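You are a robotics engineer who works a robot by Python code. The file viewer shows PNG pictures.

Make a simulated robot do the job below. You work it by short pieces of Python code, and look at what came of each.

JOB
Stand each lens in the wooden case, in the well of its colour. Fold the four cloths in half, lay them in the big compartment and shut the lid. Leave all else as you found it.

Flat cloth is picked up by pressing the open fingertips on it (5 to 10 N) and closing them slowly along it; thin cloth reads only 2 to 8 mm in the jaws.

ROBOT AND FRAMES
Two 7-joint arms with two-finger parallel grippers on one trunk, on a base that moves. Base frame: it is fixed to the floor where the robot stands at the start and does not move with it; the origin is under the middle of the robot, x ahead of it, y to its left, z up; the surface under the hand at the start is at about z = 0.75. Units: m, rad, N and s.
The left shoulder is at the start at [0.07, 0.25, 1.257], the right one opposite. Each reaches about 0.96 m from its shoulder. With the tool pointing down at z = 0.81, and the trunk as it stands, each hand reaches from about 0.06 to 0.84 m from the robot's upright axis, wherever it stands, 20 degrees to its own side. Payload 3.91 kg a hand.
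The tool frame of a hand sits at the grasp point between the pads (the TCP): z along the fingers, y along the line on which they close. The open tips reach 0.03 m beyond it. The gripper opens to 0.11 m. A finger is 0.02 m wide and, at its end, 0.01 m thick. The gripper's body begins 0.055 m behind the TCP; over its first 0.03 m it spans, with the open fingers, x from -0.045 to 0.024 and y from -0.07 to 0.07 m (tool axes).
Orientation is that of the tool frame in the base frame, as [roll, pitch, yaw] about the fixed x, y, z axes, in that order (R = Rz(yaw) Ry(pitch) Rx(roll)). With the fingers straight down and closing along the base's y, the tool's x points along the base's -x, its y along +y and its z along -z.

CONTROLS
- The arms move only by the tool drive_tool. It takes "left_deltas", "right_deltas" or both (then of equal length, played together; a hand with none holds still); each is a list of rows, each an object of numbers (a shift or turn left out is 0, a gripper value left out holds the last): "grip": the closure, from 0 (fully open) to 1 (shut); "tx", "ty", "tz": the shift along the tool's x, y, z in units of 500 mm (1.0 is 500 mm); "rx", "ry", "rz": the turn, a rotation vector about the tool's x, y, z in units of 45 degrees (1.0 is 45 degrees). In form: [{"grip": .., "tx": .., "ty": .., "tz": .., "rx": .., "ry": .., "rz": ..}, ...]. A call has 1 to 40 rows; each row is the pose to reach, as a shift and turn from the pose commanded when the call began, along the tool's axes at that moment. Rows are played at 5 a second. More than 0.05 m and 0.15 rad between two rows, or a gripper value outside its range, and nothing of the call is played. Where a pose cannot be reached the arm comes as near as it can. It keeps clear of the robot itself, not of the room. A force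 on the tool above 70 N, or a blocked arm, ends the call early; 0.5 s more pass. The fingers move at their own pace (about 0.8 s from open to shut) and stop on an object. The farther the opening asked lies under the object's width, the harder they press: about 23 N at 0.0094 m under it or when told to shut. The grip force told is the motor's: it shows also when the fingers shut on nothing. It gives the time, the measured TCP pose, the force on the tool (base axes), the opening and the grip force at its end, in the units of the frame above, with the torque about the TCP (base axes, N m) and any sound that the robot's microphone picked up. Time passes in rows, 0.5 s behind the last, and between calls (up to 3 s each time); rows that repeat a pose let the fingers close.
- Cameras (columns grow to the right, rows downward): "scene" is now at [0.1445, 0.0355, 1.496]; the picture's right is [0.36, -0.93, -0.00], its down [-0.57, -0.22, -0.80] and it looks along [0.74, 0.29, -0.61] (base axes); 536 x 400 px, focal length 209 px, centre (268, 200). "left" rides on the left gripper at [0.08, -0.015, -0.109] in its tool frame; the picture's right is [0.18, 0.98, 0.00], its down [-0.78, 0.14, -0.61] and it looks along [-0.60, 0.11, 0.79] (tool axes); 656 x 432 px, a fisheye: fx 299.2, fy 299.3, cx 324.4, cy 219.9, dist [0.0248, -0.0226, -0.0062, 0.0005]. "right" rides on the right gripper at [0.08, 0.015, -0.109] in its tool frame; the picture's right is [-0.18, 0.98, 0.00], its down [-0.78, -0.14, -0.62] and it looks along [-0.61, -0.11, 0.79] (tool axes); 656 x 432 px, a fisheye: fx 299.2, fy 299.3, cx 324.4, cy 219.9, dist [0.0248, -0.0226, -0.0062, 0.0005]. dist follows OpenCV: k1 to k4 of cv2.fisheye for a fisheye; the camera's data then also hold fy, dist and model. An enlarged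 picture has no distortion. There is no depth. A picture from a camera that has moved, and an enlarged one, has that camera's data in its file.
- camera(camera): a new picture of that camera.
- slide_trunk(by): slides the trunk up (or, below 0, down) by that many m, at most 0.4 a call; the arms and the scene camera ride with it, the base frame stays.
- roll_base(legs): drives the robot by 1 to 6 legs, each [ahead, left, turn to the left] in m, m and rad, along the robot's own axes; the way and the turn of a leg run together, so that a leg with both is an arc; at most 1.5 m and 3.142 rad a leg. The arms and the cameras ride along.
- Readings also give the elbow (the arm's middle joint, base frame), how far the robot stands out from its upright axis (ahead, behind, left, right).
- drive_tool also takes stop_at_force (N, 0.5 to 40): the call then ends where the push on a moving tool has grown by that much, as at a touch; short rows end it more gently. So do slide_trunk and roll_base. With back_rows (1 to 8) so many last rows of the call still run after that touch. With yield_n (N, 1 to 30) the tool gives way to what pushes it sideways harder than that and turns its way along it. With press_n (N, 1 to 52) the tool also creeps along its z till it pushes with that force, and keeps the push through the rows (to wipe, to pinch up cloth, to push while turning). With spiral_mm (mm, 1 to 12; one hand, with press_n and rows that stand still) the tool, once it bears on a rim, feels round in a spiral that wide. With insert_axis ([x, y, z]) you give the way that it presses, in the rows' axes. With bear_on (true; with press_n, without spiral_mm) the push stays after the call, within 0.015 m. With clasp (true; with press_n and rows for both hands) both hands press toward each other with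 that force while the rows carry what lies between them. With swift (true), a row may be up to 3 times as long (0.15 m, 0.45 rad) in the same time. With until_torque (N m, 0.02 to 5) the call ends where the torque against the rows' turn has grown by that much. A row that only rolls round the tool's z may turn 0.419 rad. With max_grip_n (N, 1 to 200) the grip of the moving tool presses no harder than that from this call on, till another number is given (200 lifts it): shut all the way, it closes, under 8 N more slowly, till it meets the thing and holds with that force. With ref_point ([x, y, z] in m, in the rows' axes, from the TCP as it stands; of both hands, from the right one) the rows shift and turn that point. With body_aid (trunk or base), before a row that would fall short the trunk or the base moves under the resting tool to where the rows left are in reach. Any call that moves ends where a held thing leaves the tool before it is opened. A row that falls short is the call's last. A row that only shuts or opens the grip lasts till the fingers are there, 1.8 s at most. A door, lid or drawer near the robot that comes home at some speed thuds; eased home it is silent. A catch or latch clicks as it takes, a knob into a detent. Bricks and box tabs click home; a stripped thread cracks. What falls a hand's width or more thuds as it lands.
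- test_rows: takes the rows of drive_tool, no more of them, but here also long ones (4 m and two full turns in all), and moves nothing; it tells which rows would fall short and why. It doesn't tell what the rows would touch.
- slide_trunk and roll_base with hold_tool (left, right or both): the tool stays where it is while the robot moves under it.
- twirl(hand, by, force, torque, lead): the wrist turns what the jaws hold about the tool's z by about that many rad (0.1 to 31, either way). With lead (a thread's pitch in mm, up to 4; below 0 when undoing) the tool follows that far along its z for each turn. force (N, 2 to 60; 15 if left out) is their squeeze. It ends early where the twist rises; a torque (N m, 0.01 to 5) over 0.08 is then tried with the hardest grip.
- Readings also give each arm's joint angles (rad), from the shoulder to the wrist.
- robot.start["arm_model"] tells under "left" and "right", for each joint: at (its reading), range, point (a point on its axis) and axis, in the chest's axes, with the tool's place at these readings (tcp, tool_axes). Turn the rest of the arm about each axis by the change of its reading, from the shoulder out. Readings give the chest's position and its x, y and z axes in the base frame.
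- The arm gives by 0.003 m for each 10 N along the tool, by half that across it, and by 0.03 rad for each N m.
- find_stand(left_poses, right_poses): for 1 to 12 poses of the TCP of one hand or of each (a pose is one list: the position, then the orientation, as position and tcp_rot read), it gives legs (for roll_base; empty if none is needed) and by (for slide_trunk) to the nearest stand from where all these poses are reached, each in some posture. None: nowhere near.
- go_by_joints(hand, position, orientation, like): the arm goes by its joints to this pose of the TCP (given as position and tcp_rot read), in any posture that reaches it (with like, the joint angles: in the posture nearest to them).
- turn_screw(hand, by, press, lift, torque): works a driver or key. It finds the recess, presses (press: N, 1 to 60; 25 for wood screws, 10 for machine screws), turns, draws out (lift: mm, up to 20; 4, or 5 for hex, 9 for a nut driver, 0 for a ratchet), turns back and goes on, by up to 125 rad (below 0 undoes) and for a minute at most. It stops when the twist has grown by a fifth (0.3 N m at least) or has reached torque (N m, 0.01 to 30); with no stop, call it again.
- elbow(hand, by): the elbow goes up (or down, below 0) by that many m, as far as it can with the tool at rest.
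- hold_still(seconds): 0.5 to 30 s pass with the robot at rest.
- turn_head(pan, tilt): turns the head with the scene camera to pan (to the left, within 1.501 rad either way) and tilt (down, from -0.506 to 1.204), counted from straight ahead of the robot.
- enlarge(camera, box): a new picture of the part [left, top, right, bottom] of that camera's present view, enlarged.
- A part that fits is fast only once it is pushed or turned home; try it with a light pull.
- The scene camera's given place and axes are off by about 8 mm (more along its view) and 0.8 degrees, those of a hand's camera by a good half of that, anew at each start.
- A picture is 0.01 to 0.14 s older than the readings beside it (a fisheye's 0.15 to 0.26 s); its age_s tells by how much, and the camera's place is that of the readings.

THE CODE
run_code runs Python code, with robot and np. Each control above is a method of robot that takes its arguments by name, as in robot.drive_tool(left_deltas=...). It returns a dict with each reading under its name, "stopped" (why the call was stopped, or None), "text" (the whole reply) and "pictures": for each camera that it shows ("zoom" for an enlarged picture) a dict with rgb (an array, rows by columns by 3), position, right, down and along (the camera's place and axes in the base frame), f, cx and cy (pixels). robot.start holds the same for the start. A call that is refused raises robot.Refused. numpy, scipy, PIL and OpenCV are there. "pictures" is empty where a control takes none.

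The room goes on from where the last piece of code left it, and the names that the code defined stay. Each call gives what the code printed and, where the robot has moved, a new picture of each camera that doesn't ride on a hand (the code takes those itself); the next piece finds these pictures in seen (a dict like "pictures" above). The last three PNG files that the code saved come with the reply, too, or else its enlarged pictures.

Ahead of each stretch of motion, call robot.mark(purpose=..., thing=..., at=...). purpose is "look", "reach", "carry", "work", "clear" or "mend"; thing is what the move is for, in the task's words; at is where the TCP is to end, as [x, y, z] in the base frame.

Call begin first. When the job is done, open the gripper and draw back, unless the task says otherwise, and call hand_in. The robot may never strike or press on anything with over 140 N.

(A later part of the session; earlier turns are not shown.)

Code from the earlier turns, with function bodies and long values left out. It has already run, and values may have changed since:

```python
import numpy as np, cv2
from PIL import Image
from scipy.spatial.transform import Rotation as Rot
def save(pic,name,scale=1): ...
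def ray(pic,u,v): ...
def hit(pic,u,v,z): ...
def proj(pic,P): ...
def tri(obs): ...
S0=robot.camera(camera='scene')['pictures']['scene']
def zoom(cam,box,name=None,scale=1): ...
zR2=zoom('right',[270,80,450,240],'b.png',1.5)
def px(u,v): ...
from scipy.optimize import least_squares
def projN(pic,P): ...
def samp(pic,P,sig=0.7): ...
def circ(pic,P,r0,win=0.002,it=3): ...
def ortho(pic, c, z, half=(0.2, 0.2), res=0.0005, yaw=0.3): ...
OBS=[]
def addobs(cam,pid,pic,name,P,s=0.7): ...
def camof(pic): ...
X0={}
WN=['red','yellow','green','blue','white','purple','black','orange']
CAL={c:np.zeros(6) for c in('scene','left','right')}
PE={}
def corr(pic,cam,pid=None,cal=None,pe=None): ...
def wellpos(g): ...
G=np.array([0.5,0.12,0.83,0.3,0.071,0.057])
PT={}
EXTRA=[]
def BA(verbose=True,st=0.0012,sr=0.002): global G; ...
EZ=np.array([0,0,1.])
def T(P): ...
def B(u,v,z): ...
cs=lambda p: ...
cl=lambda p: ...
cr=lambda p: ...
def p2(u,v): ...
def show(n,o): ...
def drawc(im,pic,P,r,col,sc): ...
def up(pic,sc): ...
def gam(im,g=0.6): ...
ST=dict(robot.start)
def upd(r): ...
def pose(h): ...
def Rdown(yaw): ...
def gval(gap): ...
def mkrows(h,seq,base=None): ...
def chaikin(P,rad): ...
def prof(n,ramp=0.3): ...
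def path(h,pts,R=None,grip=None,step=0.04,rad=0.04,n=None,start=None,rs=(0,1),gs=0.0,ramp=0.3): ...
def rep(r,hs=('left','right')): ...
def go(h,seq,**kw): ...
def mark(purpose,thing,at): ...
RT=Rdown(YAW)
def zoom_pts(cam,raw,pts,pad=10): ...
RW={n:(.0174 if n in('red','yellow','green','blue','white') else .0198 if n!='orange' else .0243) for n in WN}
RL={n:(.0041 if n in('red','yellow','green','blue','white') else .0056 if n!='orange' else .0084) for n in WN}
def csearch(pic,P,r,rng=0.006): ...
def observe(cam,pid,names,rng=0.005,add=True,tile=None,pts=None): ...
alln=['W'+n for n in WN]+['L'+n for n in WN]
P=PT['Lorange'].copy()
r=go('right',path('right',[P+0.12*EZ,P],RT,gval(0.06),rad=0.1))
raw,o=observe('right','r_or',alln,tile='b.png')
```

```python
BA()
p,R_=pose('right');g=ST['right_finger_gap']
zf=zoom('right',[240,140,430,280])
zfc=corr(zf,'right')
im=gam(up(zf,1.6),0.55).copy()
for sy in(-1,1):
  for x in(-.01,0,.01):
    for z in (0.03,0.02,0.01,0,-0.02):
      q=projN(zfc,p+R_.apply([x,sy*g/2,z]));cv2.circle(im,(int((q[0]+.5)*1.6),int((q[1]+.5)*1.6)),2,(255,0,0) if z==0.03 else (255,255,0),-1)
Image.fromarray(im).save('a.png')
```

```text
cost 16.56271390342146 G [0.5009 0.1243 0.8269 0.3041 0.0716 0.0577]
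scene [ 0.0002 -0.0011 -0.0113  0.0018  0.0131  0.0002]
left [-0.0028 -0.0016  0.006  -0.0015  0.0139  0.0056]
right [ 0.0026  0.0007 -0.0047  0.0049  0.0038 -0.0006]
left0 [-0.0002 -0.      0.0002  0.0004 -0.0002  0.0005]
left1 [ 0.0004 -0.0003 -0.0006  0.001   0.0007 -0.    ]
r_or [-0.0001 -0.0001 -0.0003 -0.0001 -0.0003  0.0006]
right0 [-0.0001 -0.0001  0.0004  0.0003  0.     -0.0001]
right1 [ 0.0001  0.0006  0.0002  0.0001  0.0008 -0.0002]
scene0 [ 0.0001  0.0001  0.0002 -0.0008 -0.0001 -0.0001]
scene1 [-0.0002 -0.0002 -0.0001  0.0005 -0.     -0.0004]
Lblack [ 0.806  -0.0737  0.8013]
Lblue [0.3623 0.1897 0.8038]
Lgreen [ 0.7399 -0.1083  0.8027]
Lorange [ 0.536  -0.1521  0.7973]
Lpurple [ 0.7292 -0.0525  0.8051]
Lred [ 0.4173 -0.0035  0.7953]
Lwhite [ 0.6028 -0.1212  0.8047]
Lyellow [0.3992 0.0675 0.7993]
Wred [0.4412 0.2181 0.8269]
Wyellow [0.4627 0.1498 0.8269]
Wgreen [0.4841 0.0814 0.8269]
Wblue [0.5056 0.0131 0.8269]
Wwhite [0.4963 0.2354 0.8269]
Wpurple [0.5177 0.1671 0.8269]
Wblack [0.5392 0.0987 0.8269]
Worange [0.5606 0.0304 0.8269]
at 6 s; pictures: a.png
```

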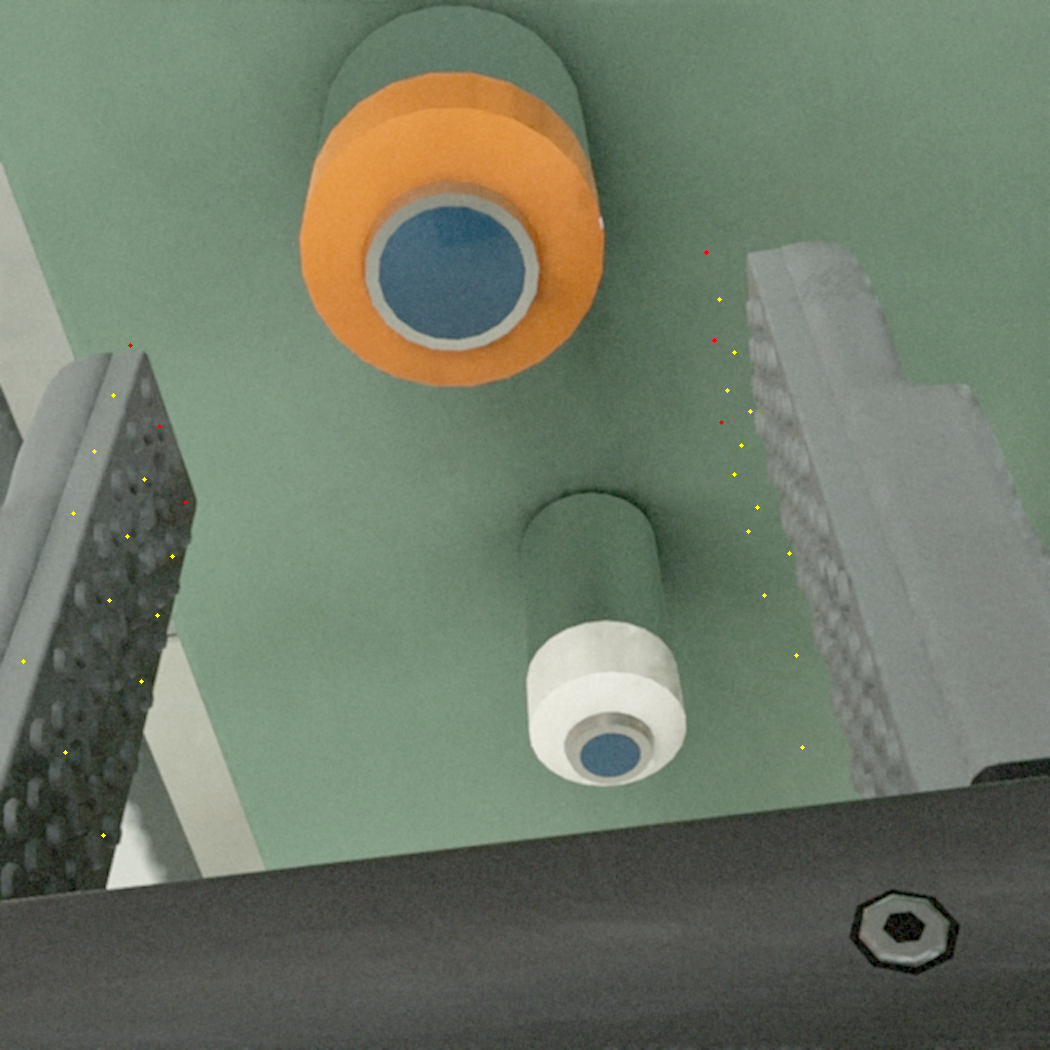

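```python
FOBS=[]
def addf(cam,pic,tp,tR,g,sy,x,u,v,s=1.5): FOBS.append((cam,pic,tp,tR,g,sy,x,u,v,s))
q16=lambda u,v:((u+.5)/1.6-.5,(v+.5)/1.6-.5)
addf('right',zf,p,R_,g,-1,1,*q16(146,351));addf('right',zf,p,R_,g,-1,-1,*q16(197,500));addf('right',zf,p,R_,g,1,1,*q16(748,253))
ps=np.array(robot.start['right_position']);Rs=Rot.from_euler('xyz',robot.start['right_tcp_rot'])
addf('right',zR2,ps,Rs,0.11,1,1,*px(796,487));addf('right',zR2,ps,Rs,0.11,1,-1,*px(788,642))
AO={'left':np.zeros(3),'right':np.zeros(3),'scene':np.zeros(3)};FP=np.array([0.,0.01,0.03])
def corr(pic,cam,pid=None,cal=None,pe=None,ao=None):
    cal=CAL[cam] if cal is None else cal
    if pe is None: pe=PE.get(pid,np.zeros(6))
    if ao is None: ao=AO[cam]
    R=np.stack([pic['right'],pic['down'],pic['along']],1).astype(float)
    U,_,Vt=np.linalg.svd(R);R=U@Vt
    q=dict(pic);q['position']=np.array(pic['position'])+R@cal[:3]+pe[:3]+ao
    R2=Rot.from_rotvec(pe[3:]).as_matrix()@R@Rot.from_rotvec(cal[3:]).as_matrix()
    q['right'],q['down'],q['along']=R2.T
    return q
def BA(verbose=True,st=0.0012,sr=0.003):
    global G,FP
    names=sorted({o[3] for o in OBS if o[3][0]!='W'});pids=sorted({o[1] for o in OBS});cams=['scene','left','right']
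    x0=np.concatenate([G]+[CAL[c] for c in cams]+[AO['left'],AO['right'],FP]+[PE.get(p,np.zeros(6)) for p in pids]+[PT.get(n,X0.get(n)) for n in names])
    def un(x):
        g=x[:6];cal={c:x[6+6*i:12+6*i] for i,c in enumerate(cams)};ao={'left':x[24:27],'right':x[27:30],'scene':np.zeros(3)};fp=x[30:33];o=33
        pe={p:x[o+6*i:o+6*i+6] for i,p in enumerate(pids)};o+=6*len(pids)
        pt={n:x[o+3*i:o+3*i+3] for i,n in enumerate(names)};pt.update(wellpos(g))
        return g,cal,pe,pt,ao,fp
    def f(x,raw=False):
        g,cal,pe,pt,ao,fp=un(x);r=[];cache={}
        for cam,pid,pic,n,u,v,s in OBS:
            if pid not in cache: cache[pid]=corr(pic,cam,cal=cal[cam],pe=pe[pid],ao=ao[cam])
            c=cache[pid];q=dict(pic,position=c['position'],right=c['right'],down=c['down'],along=c['along'])
            r.append((projN(q,pt[n])-[u,v])/s)
        for cam,pic,tp,tR,gg,sy,sx,u,v,s in FOBS:
            q=corr(pic,cam,cal=cal[cam],pe=np.zeros(6),ao=np.zeros(3))
            r.append((projN(q,tp+tR.apply([sx*fp[1],sy*(gg/2+fp[0]),fp[2]]))-[u,v])/s)
        if raw: return np.array(r)
        r=np.concatenate(r); r=np.sign(r)*np.sqrt(2*4*(np.sqrt(1+(r/2)**2)-1)); r=[r]
        r.append(cal['scene']/[.005,.005,.01,.009,.009,.009])
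        for c in('left','right'): r.append(cal[c]/[.003,.003,.005,.006,.006,.006]);r.append(ao[c]/0.0025)
        r.append((fp-[0,0.01,0.03])/[0.001,0.0007,0.0007])
        for p in pids: r.append(pe[p]/([st]*3+[sr]*3))
        for e in EXTRA: r.append(np.atleast_1d(e(g,cal,pe,pt)))
        return np.concatenate(r)
    s=least_squares(f,x0,x_scale=0.001,max_nfev=15)
    G,cal,pe,pt,ao,FP=un(s.x);CAL.update(cal);PE.update(pe);PT.update(pt);AO.update(ao)
    if verbose:
        print('cost',s.cost,'G',G,'FP',FP)
        for c in cams: print(c,CAL[c],AO[c])
        for p in pids: print(p,PE[p])
        for n in pt: print(n,T(pt[n]))
        r=f(s.x,True)
        for o,e in zip(OBS,r):
            if abs(e).max()>2: print('res',o[1],o[3],e)
        print(r[len(OBS):])
BA()
zfc=corr(zf,'right',ao=np.zeros(3))
P=hit(zfc,*q16(452,272),PT['Lorange'][2]-AO['right'][2]);print(R_.inv().apply(P-p))
```

```text
cost 18.222014185711554 G [0.5016 0.1233 0.8261 0.3017 0.0716 0.0577] FP [0.0009 0.0094 0.03  ]
scene [ 0.0006 -0.0007 -0.0105  0.0017  0.0146  0.0016] [0. 0. 0.]
left [-0.0026 -0.0009  0.0058 -0.0015  0.0116  0.0068] [ 0.0011 -0.001  -0.0015]
right [ 0.0001  0.0005 -0.0024  0.0044  0.0024  0.0023] [-0.0012  0.0016  0.001 ]
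left0 [-0.0003 -0.      0.0002  0.0012 -0.0002  0.0005]
left1 [ 0.0006 -0.0002 -0.0005  0.0019  0.001  -0.    ]
r_or [-0.0005 -0.0002 -0.0003 -0.0005 -0.0001  0.0013]
right0 [ 0.0001  0.      0.0002  0.0005 -0.0001  0.0005]
right1 [ 0.0001  0.0005  0.0003 -0.0005  0.0011  0.0004]
scene0 [ 0.0001  0.0002  0.0002 -0.001  -0.0001 -0.0006]
scene1 [-0.0001 -0.0003 -0.0001  0.0004 -0.0002 -0.0008]
Lblack [ 0.7468 -0.313   0.8005]
Lblue [0.4031 0.0718 0.8029]
Lgreen [ 0.6733 -0.3261  0.8019]
Lorange [ 0.4657 -0.3064  0.7964]
Lpurple [ 0.68   -0.2697  0.8043]
Lred [ 0.3973 -0.1289  0.7944]
Lwhite [ 0.5388 -0.2971  0.8038]
Lyellow [ 0.4015 -0.0557  0.7984]
Wred [0.4869 0.0752 0.8261]
Wyellow [0.4868 0.0036 0.8261]
Wgreen [ 0.4866 -0.0681  0.8261]
Wblue [ 0.4865 -0.1397  0.8261]
Wwhite [0.5446 0.0751 0.8261]
Wpurple [0.5445 0.0034 0.8261]
Wblack [ 0.5443 -0.0682  0.8261]
Worange [ 0.5442 -0.1398  0.8261]
[[-0.1259 -0.3055]
 [ 0.0967 -0.4873]
 [-0.1957 -0.6276]
 [-0.3742  0.8036]
 [ 0.5937  0.6528]]
[ 0.0001 -0.0006  0.0551]
at 6 s; pictures: none, as the robot has not moved
```

```python
DIA={n:(.021 if n in('red','yellow','green','blue','white') else .027 if n!='orange' else .036) for n in WN}
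ZG=0.806;ZC=0.945
def grasp(n,P,R_=None):
    R_=R_ or RT
    P=np.array([P[0],P[1],ZG]);mark('reach',n+' lens',P)
    seq=path('right',[P],R_,None,step=0.02)
    seq+=[(P,R_,None),(P,R_,gval(DIA[n]-0.010))]+[(P,R_,gval(DIA[n]-0.010))]*2
    r=go('right',seq)
    return abs(r['right_finger_gap']-DIA[n])<0.005 and r['right_finger_force']>8
def carry(n,zc=ZC,zh=0.892):
    p,_=pose('right');Q=PT['W'+n]-AO['right'];Q[2]=zh
    mark('carry',n+' lens',[Q[0],Q[1],0.862])
    return go('right',path('right',[[p[0],p[1],zc],[Q[0],Q[1],zc],Q],RT,None,rad=[0.05,0.04],rs=(0.15,0.9)))
ok=grasp('orange',P)
if ok:
    r=carry('orange',zc=0.925)
    raw,o=observe('right','r_or2',alln[:8],tile='b.png')
    zf=zoom('right',[240,110,430,280],'a.png',1.5)
```

```text
t 7.5 stopped None
right T [ 0.467  -0.3089  0.8054] rot [-3.139  0.    -2.845] F [0.0, -0.3, 0.2] gap 0.0348 21.1 elb [ 0.3176 -0.6015  1.17  ]
  | right joints allow a turn about the tool's z of: [5.236, -1.047]
t 10.7 stopped None
right T [ 0.5438 -0.1416  0.8926] rot [ 3.136 -0.005 -2.836] F [0.1, 0.1, -1.2] gap 0.0348 21.5 elb [ 0.4462 -0.4898  1.175 ]
  | right joints allow a turn about the tool's z of: [5.236, -1.222]
Wred d [ 0.9022 -1.2407] r 0.997 e 0.057 True
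Wyellow d [ 0.9188 -0.6867] r 0.994 e 0.042 True
Wgreen d [ 0.8588 -0.261 ] r 0.991 e 0.03 True
Wblue d [0.8212 0.2299] r 0.99 e 0.03 True
Wwhite d [ 0.6471 -1.0859] r 0.994 e 0.035 True
Wpurple d [ 0.5223 -0.8012] r 0.996 e 0.041 True
Wblack d [ 0.4653 -0.3128] r 0.992 e 0.028 True
Worange d [0.4607 0.1981] r 0.99 e 0.097 True
at 11 s; pictures: scene, b.png, a.png
```

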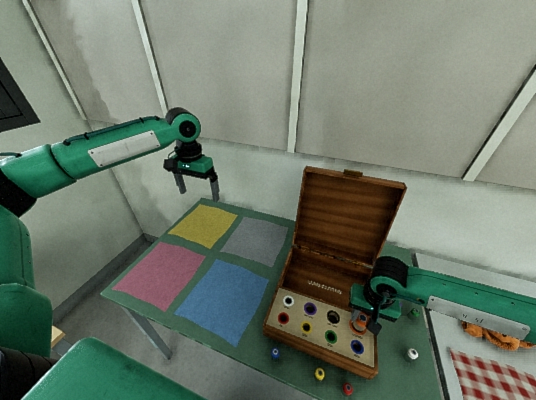

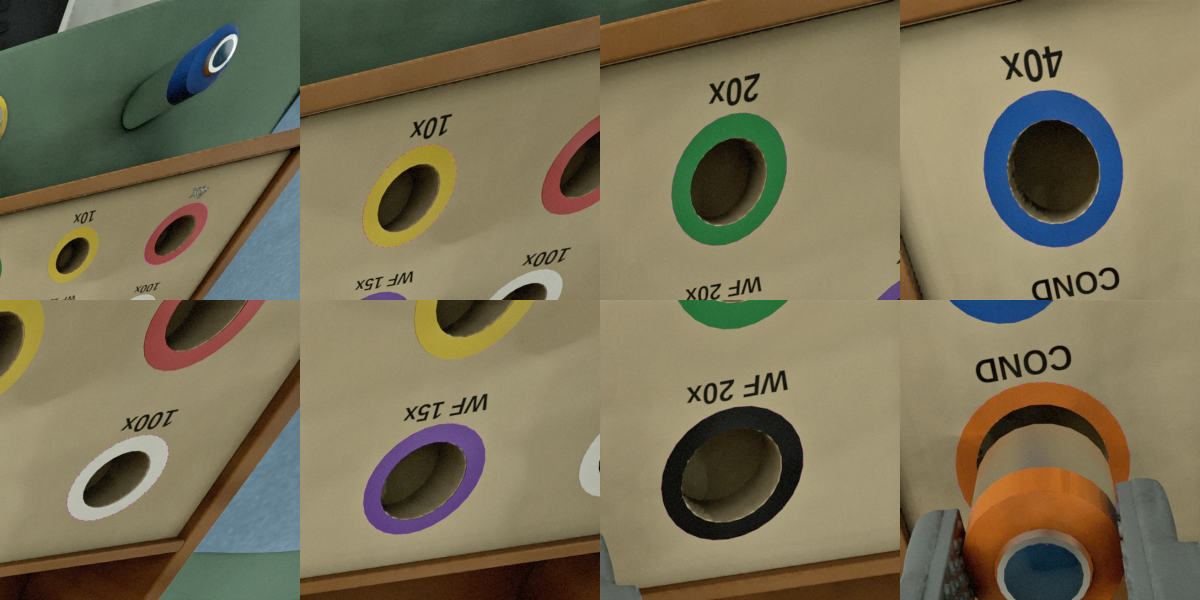

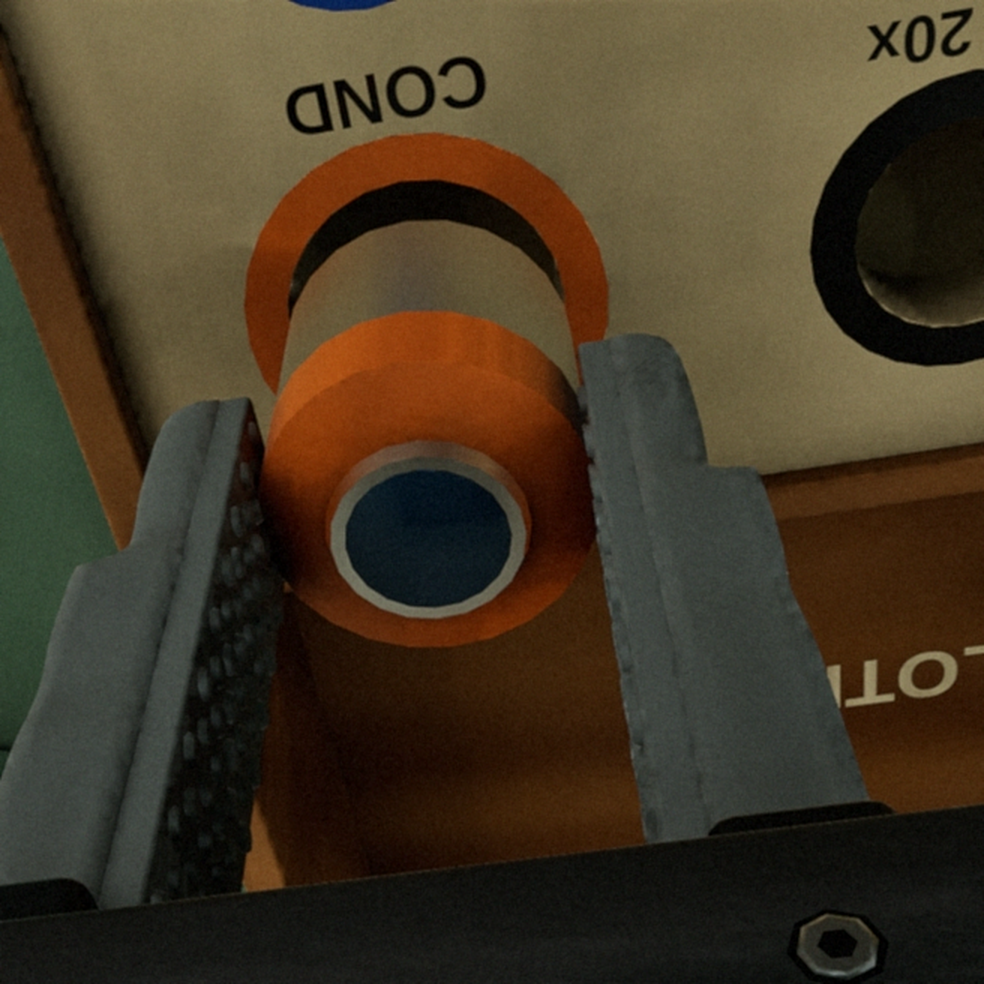

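```python
def fitpose(cam,pid):
    ob=[o for o in OBS if o[1]==pid]
    def f(x):
        r=[(projN(corr(o[2],cam,pe=x),PT[o[3]])-[o[4],o[5]])/o[6] for o in ob]
        r=np.concatenate(r) if r else np.zeros(0); r=np.sign(r)*np.sqrt(8*(np.sqrt(1+(r/2)**2)-1))
        return np.r_[r,x/([.0015]*3+[.004]*3)]
    s=least_squares(f,np.zeros(6),x_scale=0.001);PE[pid]=s.x;print('pose',s.x,'cost',round(s.cost,2))
ZT=0.754
def align(n,pid,zg,name='a.png'):
    fitpose('right',pid)
    p,R_=pose('right');z=zoom('right',[260,120,400,260]);c=corr(z,'right',pid)
    pr=p+AO['right']+PE[pid][:3]
    dz=(zg+AO['right'][2])-PT['L'+n][2]
    P=csearch(c,pr-dz*EZ,RL[n],0.004);P,r,e=circ(c,P,RL[n],0.0008)
    print('top',T(P),'r',r/RL[n],e,'in tool',R_.inv().apply(P-pr))
    h=PT['L'+n][2]-ZT
    Wp=PT['W'+n];rb=DIA[n]/2-0.0005
    im=gam(up(z,1.5),0.6).copy();drawc(im,c,P,r,(255,0,255),1.5);drawc(im,c,P-h*EZ,rb,(255,0,0),1.5);drawc(im,c,Wp,RW[n],(0,255,255),1.5);drawc(im,c,Wp,RW[n]-0.0061,(0,255,255),1.5)
    Image.fromarray(im).save(name)
    print('offset mm',T(Wp-P)[:2]*1000,'bottom over plate',P[2]-h-Wp[2])
    return Wp-P,P[2]-h-Wp[2]
BA(False);print(G,AO,CAL['right'])
d,hh=align('orange','r_or2',0.8054)
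```

```text
[0.502  0.1233 0.8253 0.3014 0.0717 0.0578] {'left': array([ 0.0012, -0.0008, -0.0015]), 'right': array([-0.0012,  0.0013,  0.0009]), 'scene': array([0., 0., 0.])} [ 0.0001  0.0005 -0.0025  0.0044  0.0022  0.0023]
pose [-0.0005 -0.0002  0.0007 -0.0003  0.0006  0.0004] cost 0.38
top [ 0.5422 -0.1396  0.8835] r 0.9713721381067573 2.6321330122171943e-05 in tool [0.0003 0.0004 0.0107]
offset mm [ 2.3758 -0.5088] bottom over plate 0.016624045213646133
at 11 s; pictures: a.png
```

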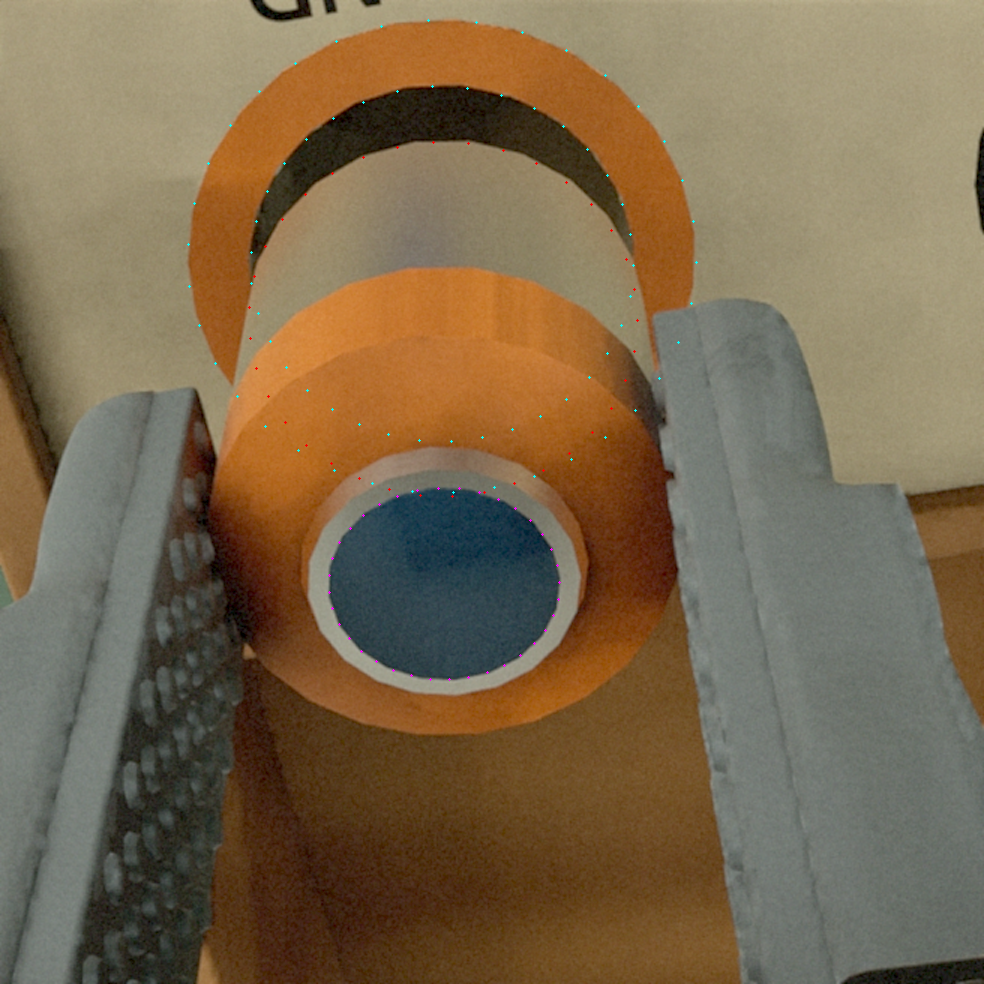

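```python
def insert(n,d,hh,depth=0.019):
    p,R_=pose('right');q=p+np.array([d[0],d[1],0])
    mark('carry',n+' lens',q-(hh+0.016)*EZ)
    zs=[hh*0.35,hh*0.7]+list(np.arange(hh,hh+depth+1e-6,depth/4))
    r=go('right',[(q-z*EZ,R_,None) for z in zs],stop_at_force=5)
    sunk=p[2]-r['right_position'][2]-hh;print('sunk',sunk,'moment',r['right_moment']);return sunk
s=insert('orange',d,hh)
zf=zoom('right',[240,110,430,280],'a.png',1.2)
```

```text
t 12.9 stopped stopped in row 7 (right hand): the force on the tool changed by as much as was asked; the commanded pose now lies on the row's line, as far along as the tool got
right T [ 0.5453 -0.1419  0.8612] rot [ 3.137 -0.005 -2.835] F [0.2, 0.3, -0.7] gap 0.0348 21.1 elb [ 0.4442 -0.4849  1.1591]
  | right joints allow a turn about the tool's z of: [5.236, -1.222]
  | stopped in row 7 (right hand): the force on the tool changed by as much as was asked; the commanded pose now lies on the row's line, as far along as the tool got
sunk 0.014775954786353851 moment [-0.01, 0.02, 0.01]
at 13 s; pictures: scene, a.png
```

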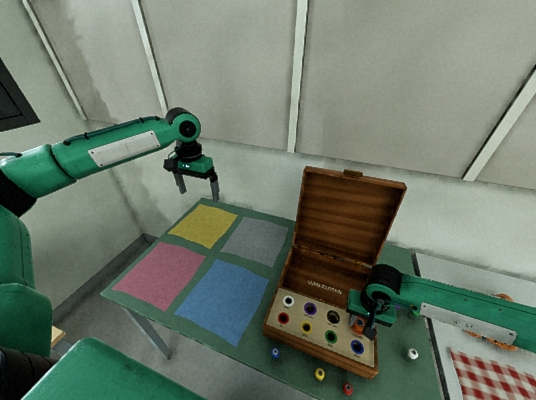

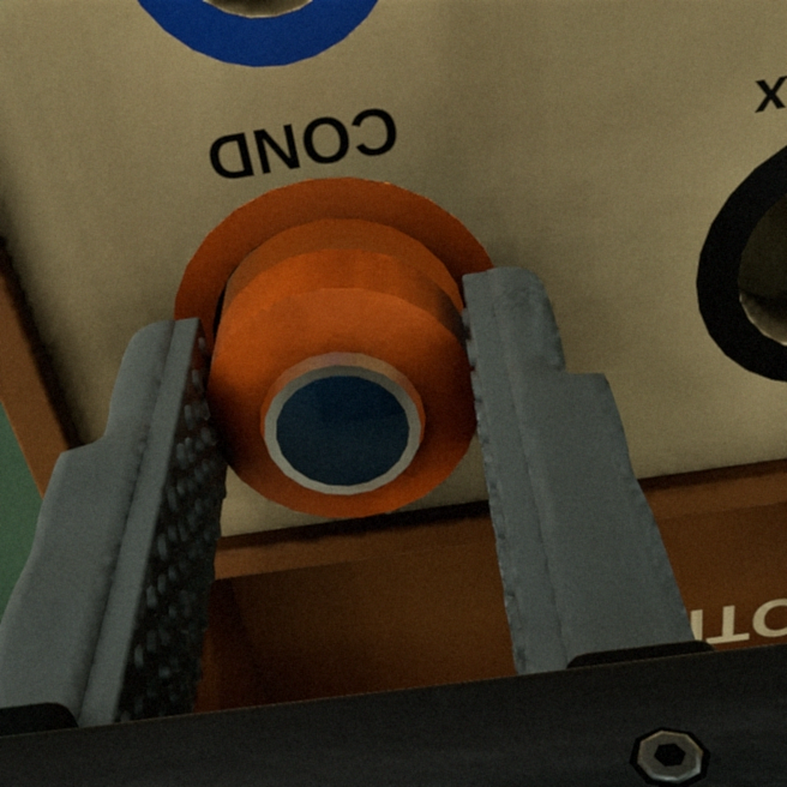

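```python
ZH=0.848
def release_to(n,nx,Rn=None):
    p,R_=pose('right');Rn=Rn or RT
    Q=PT['L'+nx]-AO['right'];Q[2]=ZH
    g1=gval(DIA[n]+0.014);g2=gval(DIA[nx]+0.022)
    mark('clear',n+' lens',p+0.05*EZ)
    seq=[(p,R_,g1)]*2
    s2=path('right',[[p[0],p[1],0.925],[Q[0],Q[1],0.925],Q],Rn,None,rad=[0.03,0.05],rs=(0.2,0.9))
    s2=[(a,b,g1 if (i<3) else g2) for i,(a,b,_) in enumerate(s2)]
    r=go('right',seq+s2[:0]) if False else None
    mark('reach',nx+' lens',[Q[0],Q[1],ZG])
    return go('right',seq+s2)
DONE=set()
def look_lens(nx,pid):
    raw=robot.camera(camera='right')['pictures']['right'];c=corr(raw,'right');p,R_=pose('right')
    vis=[]
    for n in alln:
        if n[1:] in DONE: continue
        q=R_.inv().apply(PT[n]-p);uv=projN(c,PT[n])
        if n=='L'+nx or (10<uv[1]<235 and np.hypot(uv[0]-324,uv[1]-220)<300): vis.append(n)
    raw,o=observe('right',pid,vis,tile=None);save(raw,'a.png',1.3)
    return o['L'+nx]-AO['right']
release_to('orange','white');DONE.add('orange')
P=look_lens('white','r_wh');print(T(P),T(pose('right')[0]))
```

```text
t 15.7 stopped None
right T [ 0.5397 -0.2994  0.848 ] rot [-3.141  0.001 -2.836] F [0.0, 0.0, 0.1] gap 0.0429 0.0 elb [ 0.3486 -0.5861  1.1831]
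  | right joints allow a turn about the tool's z of: [5.236, -0.873]
Wblue d [-0.7507 -3.4982] r 0.976 e 0.072 True
Lwhite d [-1.9651  0.9271] r 0.986 e 0.016 True
[ 0.5379 -0.2982  0.8021] [ 0.5397 -0.2994  0.848 ]
at 16 s; pictures: scene, a.png
```

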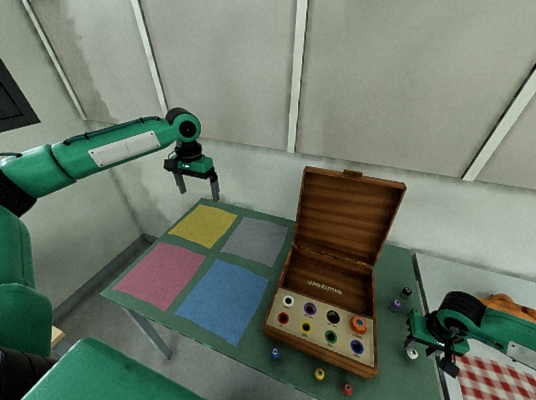

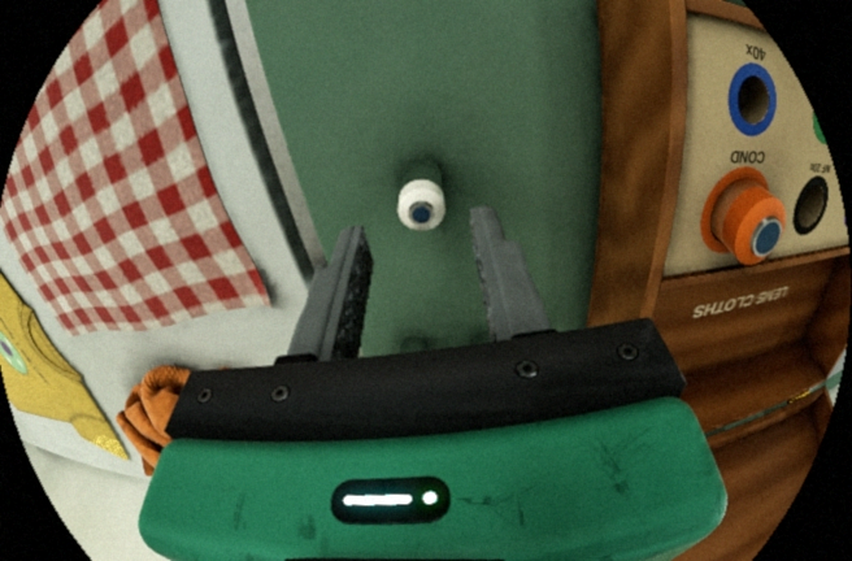

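```python
OBS[:]=[o for o in OBS if o[1]!='r_wh']
P=look_lens('white','r_wh');print(T(P),T(pose('right')[0]))
r=robot.camera(camera='right');print(r['text']);print(T(r['pictures']['right']['position']),T(raw['position']))
for o in OBS:
    if o[1] in('r_or','r_or2','r_wh'): print(o[1],o[3],T(o[2]['position']),o[2]['age_s'])
```

```text
Wblue d [-0.758  -3.5011] r 0.976 e 0.072 True
Lwhite d [-1.9638  0.9261] r 0.986 e 0.016 True
[ 0.5379 -0.2982  0.8021] [ 0.5397 -0.2994  0.848 ]
taken
[ 0.4589 -0.2846  0.9561] [ 0.4638 -0.1271  1.0015]
r_or Wgreen [ 0.3859 -0.2931  0.9588] 0.221
r_or Wblue [ 0.3859 -0.2931  0.9588] 0.221
r_or Wblack [ 0.3859 -0.2931  0.9588] 0.221
r_or Worange [ 0.3859 -0.2931  0.9588] 0.221
r_or Lred [ 0.3859 -0.2931  0.9588] 0.221
r_or Lyellow [ 0.3859 -0.2931  0.9588] 0.221
r_or Lwhite [ 0.3859 -0.2931  0.9588] 0.221
r_or Lorange [ 0.3859 -0.2931  0.9588] 0.221
r_or2 Wred [ 0.4638 -0.1271  1.0015] 0.212
r_or2 Wyellow [ 0.4638 -0.1271  1.0015] 0.212
r_or2 Wgreen [ 0.4638 -0.1271  1.0015] 0.212
r_or2 Wblue [ 0.4638 -0.1271  1.0015] 0.212
r_or2 Wwhite [ 0.4638 -0.1271  1.0015] 0.212
r_or2 Wpurple [ 0.4638 -0.1271  1.0015] 0.212
r_or2 Wblack [ 0.4638 -0.1271  1.0015] 0.212
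r_or2 Worange [ 0.4638 -0.1271  1.0015] 0.212
r_wh Wblue [ 0.4589 -0.2846  0.9561] 0.235
r_wh Lwhite [ 0.4589 -0.2846  0.9561] 0.235
at 16 s; pictures: a.png
```

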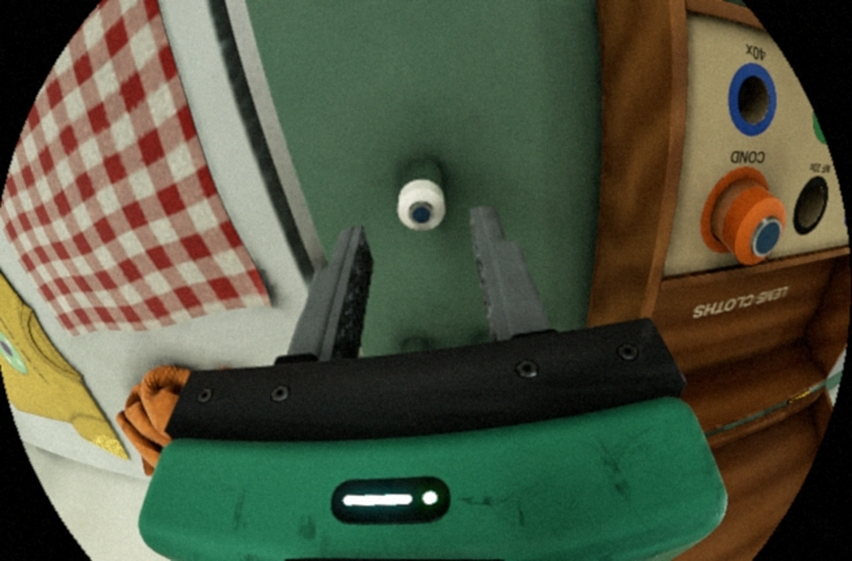

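```python
OBS[:]=[o for o in OBS if o[1]!='r_wh']
r=upd(robot.hold_still(seconds=0.5));rep(r,('right',))
P=look_lens('white','r_wh');print(T(P),T(pose('right')[0]))
```

```text
t 16.2 stopped None
right T [ 0.5397 -0.2993  0.8483] rot [-3.141  0.001 -2.836] F [0.2, 0.0, 0.0] gap 0.0429 0.0 elb [ 0.3486 -0.5861  1.1831]
Wblue d [ 0.4639 -0.302 ] r 0.999 e 0.058 True
Lwhite d [0.1701 0.1753] r 1.008 e 0.015 True
[ 0.54   -0.2989  0.8021] [ 0.5397 -0.2993  0.8483]
at 16 s; pictures: scene, a.png
```

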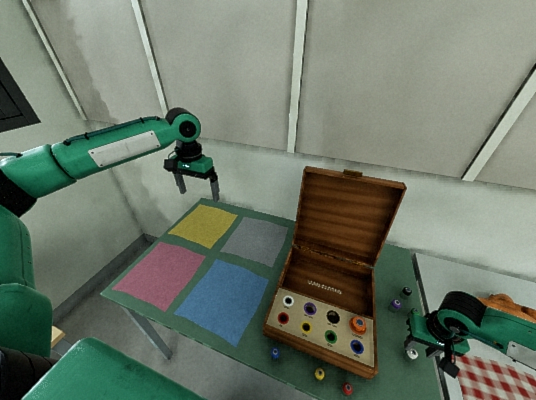

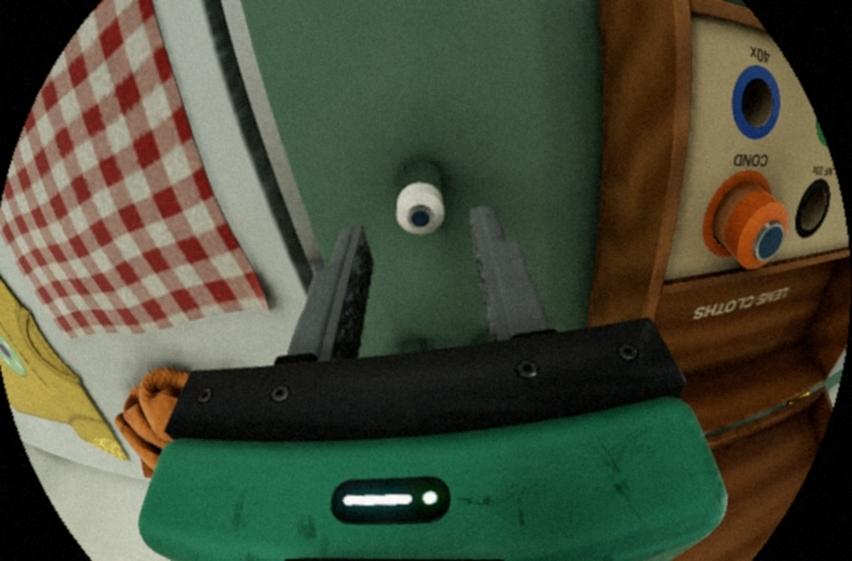

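```python
def prof(n,ramp=0.3):
    t=(np.arange(n)+0.5)/n
    v=np.minimum(np.minimum(1,t/ramp+0.15),np.sin(np.pi/2*np.minimum(1,(1-t)/(ramp*1.2)))**1.5);s=np.cumsum(v);return s/s[-1]
def look_well(n,pid,zg):
    raw=robot.camera(camera='right')['pictures']['right'];c=corr(raw,'right');vis=[]
    for w in WN:
        if w in DONE: continue
        uv=projN(c,PT['W'+w])
        if w==n or (10<uv[1]<245 and np.hypot(uv[0]-324,uv[1]-220)<300): vis.append('W'+w)
    observe('right',pid,vis,rng=0.003)
    return align(n,pid,zg)
ok=grasp('white',P);zg=pose('right')[0][2]
if ok:
    r=carry('white',zc=0.94,zh=0.888)
    d,hh=look_well('white','r_wh2',zg)
```

```text
t 18.1 stopped None
right T [ 0.5407 -0.2995  0.8055] rot [-3.141  0.001 -2.836] F [0.2, 0.2, -0.1] gap 0.0209 22.7 elb [ 0.355  -0.5765  1.1629]
  | right joints allow a turn about the tool's z of: [5.236, -0.873]
t 21.9 stopped None
right T [0.5471 0.0749 0.8882] rot [-3.138  0.    -2.845] F [0.1, -0.1, -0.9] gap 0.0209 23.1 elb [ 0.5129 -0.2897  1.1481]
  | right joints allow a turn about the tool's z of: [5.061, -1.396]
Wred d [1.2621 1.8219] r 0.976 e 0.03 True
Wyellow d [0.5397 3.3563] r 0.978 e 0.028 True
Wgreen d [-0.1397  4.9307] r 0.981 e 0.05 True
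Wblue d [-1.0202  5.6591] r 0.997 e 0.244 False
Wwhite d [-0.0593  1.2906] r 0.978 e 0.048 True
Wpurple d [-0.7948  2.9317] r 0.98 e 0.036 True
Wblack d [-1.4719  4.5274] r 0.98 e 0.043 True
pose [-0.0013 -0.0015  0.0033 -0.0032 -0.0013  0.0081] cost 6.7
top [0.5441 0.076  0.889 ] r 1.001233874243174 1.5408855468837437e-05 in tool [0.0006 0.0006 0.0034]
offset mm [ 0.9597 -0.8751] bottom over plate 0.014703863068586287
at 22 s; pictures: scene, a.png
```

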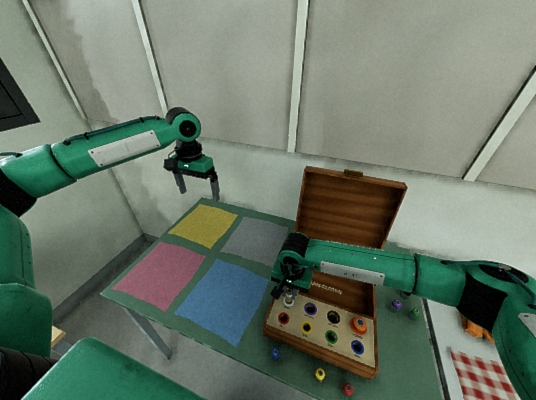

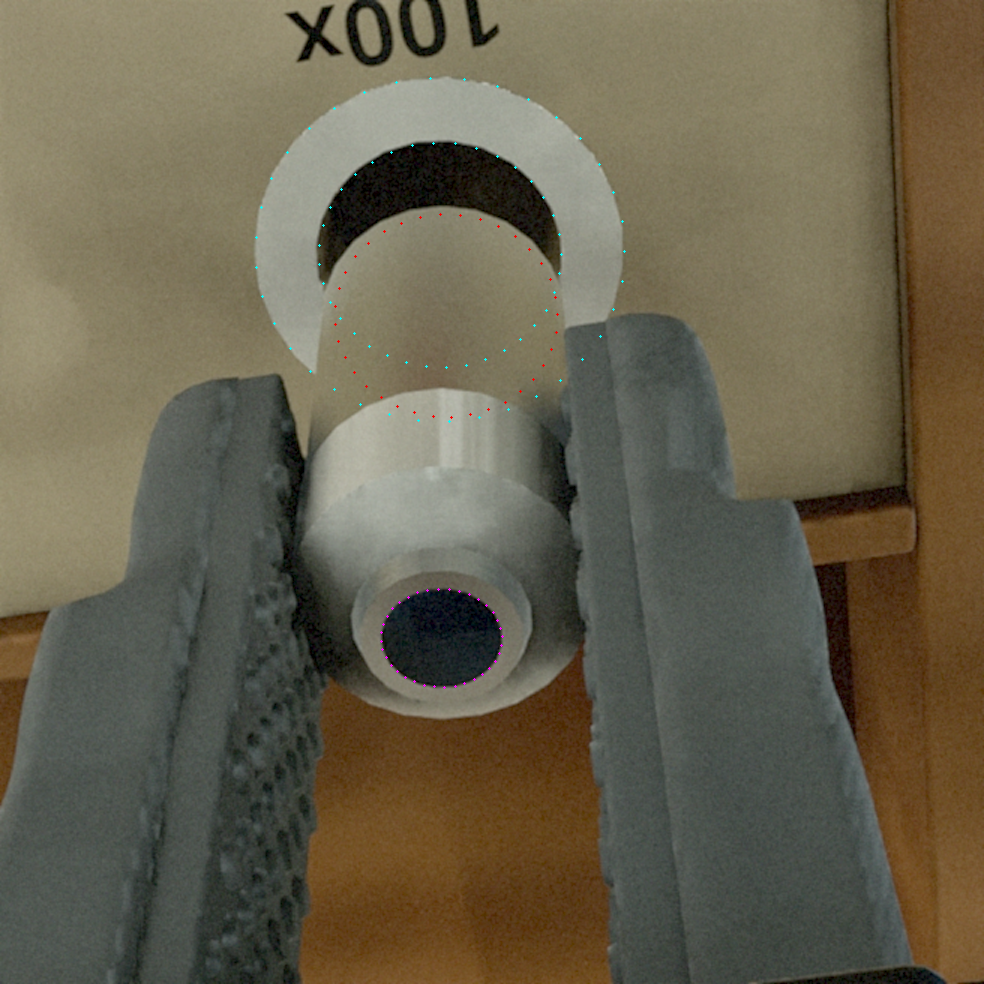

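```python
for n in WN[:5]: DIA[n]=0.022
s=insert('white',d,hh)
zf=zoom('right',[240,110,430,280],'a.png',1.0)
```

```text
t 23.9 stopped stopped in row 7 (right hand): the force on the tool changed by as much as was asked; the commanded pose now lies on the row's line, as far along as the tool got
right T [0.5485 0.0739 0.8608] rot [-3.138  0.    -2.845] F [0.4, -0.1, 0.3] gap 0.0209 22.7 elb [ 0.5093 -0.2875  1.1339]
  | right joints allow a turn about the tool's z of: [5.236, -1.396]
  | stopped in row 7 (right hand): the force on the tool changed by as much as was asked; the commanded pose now lies on the row's line, as far along as the tool got
sunk 0.012696136931413693 moment [0.0, -0.03, 0.0]
at 24 s; pictures: scene, a.png
```

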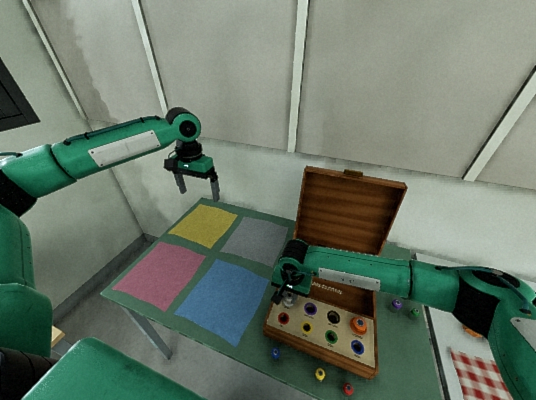

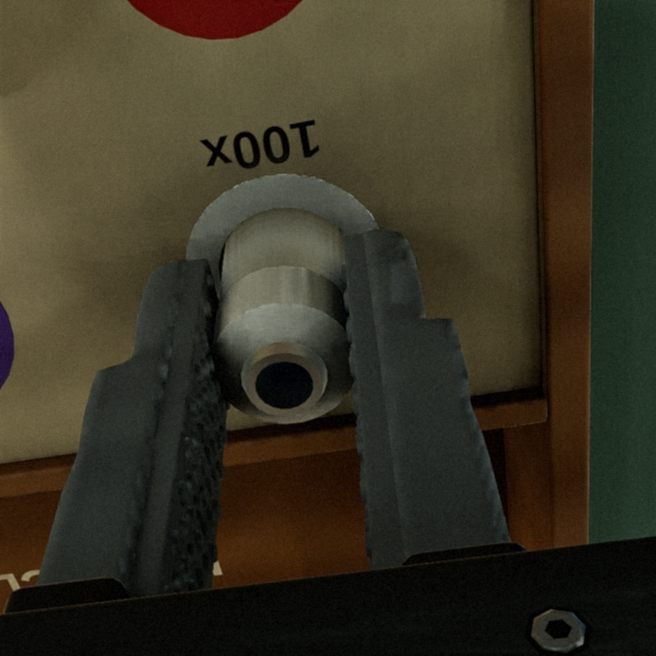

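```python
def release_grasp(n,nx,Rn=None,zc=0.925,Q=None):
    p,R_=pose('right');Rn=Rn or RT
    if Q is None: Q=PT['L'+nx]-AO['right']
    Q=np.array([Q[0],Q[1],ZG])
    g1=gval(DIA[n]+0.014);g2=gval(DIA[nx]+0.020);g3=gval(DIA[nx]-0.011)
    seq=[(p,R_,g1)]*2
    s2=path('right',[[p[0],p[1],zc],[Q[0],Q[1],zc],Q],Rn,None,rad=[0.03,0.05],rs=(0.2,0.75))
    s2=[(a,b,g1 if (i<3) else g2) for i,(a,b,_) in enumerate(s2)]
    mark('reach',nx+' lens',Q)
    r=go('right',seq+s2+[(Q,Rn,g3)]*3);DONE.add(n)
    return abs(r['right_finger_gap']-DIA[nx])<0.005 and r['right_finger_force']>8
ok=release_grasp('white','blue');zg=pose('right')[0][2]
if ok:
    r=carry('blue',zc=0.94,zh=0.888)
    d,hh=look_well('blue','r_bl2',zg)
```

```text
t 28.0 stopped None
right T [0.4036 0.0694 0.8062] rot [ 3.138 -0.003 -2.836] F [-0.3, -0.1, 0.2] gap 0.0209 22.2 elb [ 0.4919 -0.2799  1.089 ]
  | right joints allow a turn about the tool's z of: [4.887, -1.92]
t 31.0 stopped None
right T [ 0.488  -0.1413  0.8879] rot [-3.14  -0.002 -2.836] F [0.1, 0.0, -0.6] gap 0.0209 23.4 elb [ 0.4379 -0.4988  1.169 ]
  | right joints allow a turn about the tool's z of: [5.061, -1.396]
Wred d [ 0.4046 -1.0583] r 0.997 e 0.05 True
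Wyellow d [ 0.338  -0.5578] r 0.994 e 0.041 True
Wgreen d [ 0.194  -0.0542] r 0.992 e 0.029 True
Wblue d [0.0285 0.5456] r 0.987 e 0.057 True
Wpurple d [-0.1943 -0.7104] r 0.997 e 0.051 True
Wblack d [-0.2947 -0.1075] r 0.994 e 0.035 True
pose [-0.0006 -0.0007  0.0013 -0.0002 -0.0006  0.0015] cost 0.74
top [ 0.4879 -0.1398  0.8851] r 0.9973882896839492 1.580526342533908e-05 in tool [-0.0015  0.0003  0.0051]
offset mm [-1.117  -0.1396] bottom over plate 0.011725768134652426
at 31 s; pictures: scene, a.png
```

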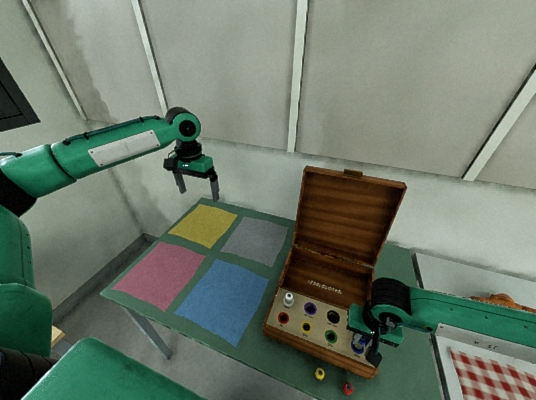

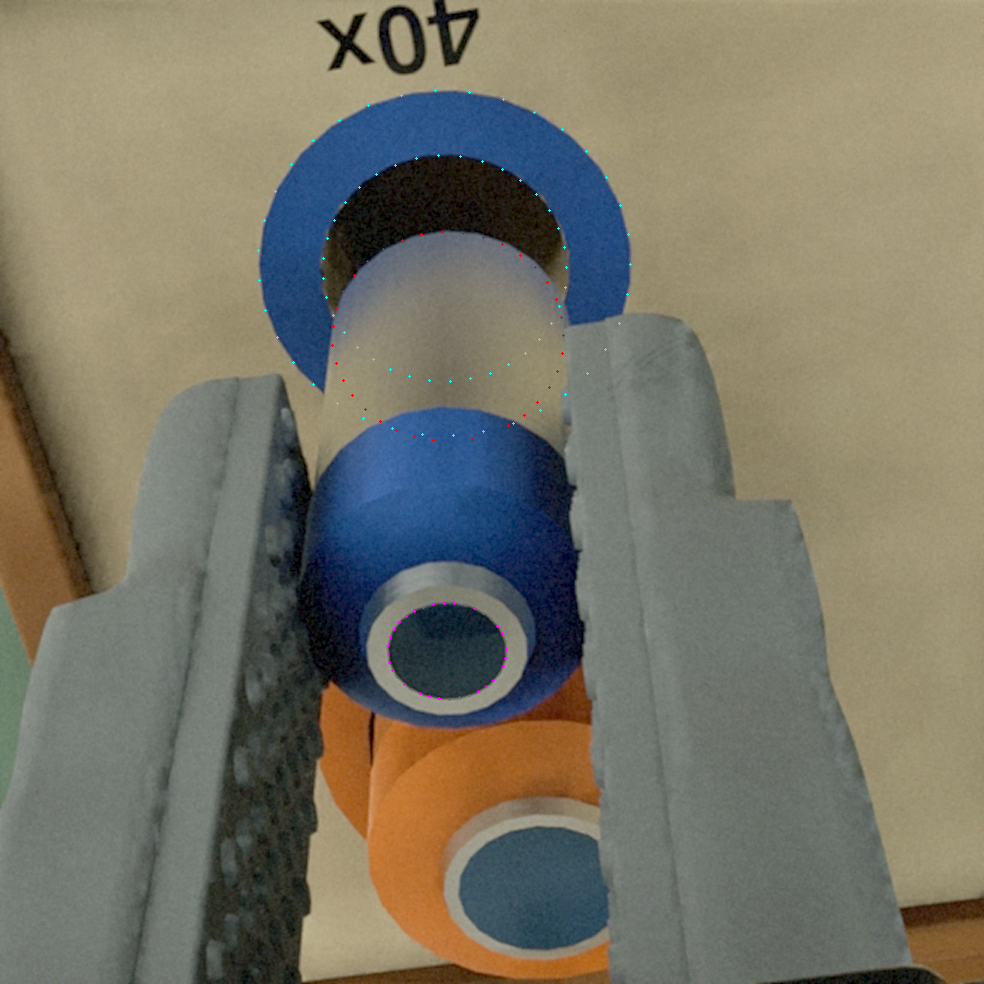

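```python
def seated(zg): return abs((pose('right')[0][2]-zg)-0.0555)<0.003
s=insert('blue',d,hh)
if seated(zg):
    ok=release_grasp('blue','red');zg=pose('right')[0][2]
    if ok:
        r=carry('red',zc=0.94,zh=0.888)
        d,hh=look_well('red','r_re2',zg)
```

```text
t 33.1 stopped stopped in row 7 (right hand): the force on the tool changed by as much as was asked; the commanded pose now lies on the row's line, as far along as the tool got
right T [ 0.4867 -0.1413  0.8623] rot [-3.142  0.005 -2.836] F [-0.4, -0.2, -0.5] gap 0.0209 22.6 elb [ 0.4365 -0.4964  1.155 ]
  | right joints allow a turn about the tool's z of: [5.236, -1.396]
  | stopped in row 7 (right hand): the force on the tool changed by as much as was asked; the commanded pose now lies on the row's line, as far along as the tool got
sunk 0.013874231865347642 moment [0.01, -0.01, 0.0]
t 36.7 stopped None
right T [ 0.3983 -0.1304  0.8058] rot [-3.136 -0.004 -2.838] F [0.0, 0.0, 0.2] gap 0.0209 23.3 elb [ 0.4262 -0.4824  1.107 ]
  | right joints allow a turn about the tool's z of: [5.236, -1.92]
t 39.7 stopped None
right T [0.4882 0.073  0.8891] rot [ 3.138  0.    -2.836] F [0.0, 0.1, -0.4] gap 0.0209 23.5 elb [ 0.5102 -0.2949  1.1371]
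  | right joints allow a turn about the tool's z of: [4.887, -1.571]
Wred d [1.9573 0.3726] r 1.007 e 0.207 False
Wyellow d [1.4343 1.1741] r 0.989 e 0.03 True
Wgreen d [1.2135 2.1065] r 0.99 e 0.044 True
Wpurple d [0.6159 1.1954] r 0.993 e 0.054 True
pose [-0.0019 -0.0006  0.0016 -0.0021 -0.0001 -0.0003] cost 1.99
top [0.4856 0.0747 0.8785] r 0.9973869930403132 1.56029410382833e-05 in tool [-0.0001  0.0001  0.0132]
offset mm [1.7178 0.5823] bottom over plate 0.013613984093285403
at 40 s; pictures: scene, a.png
```

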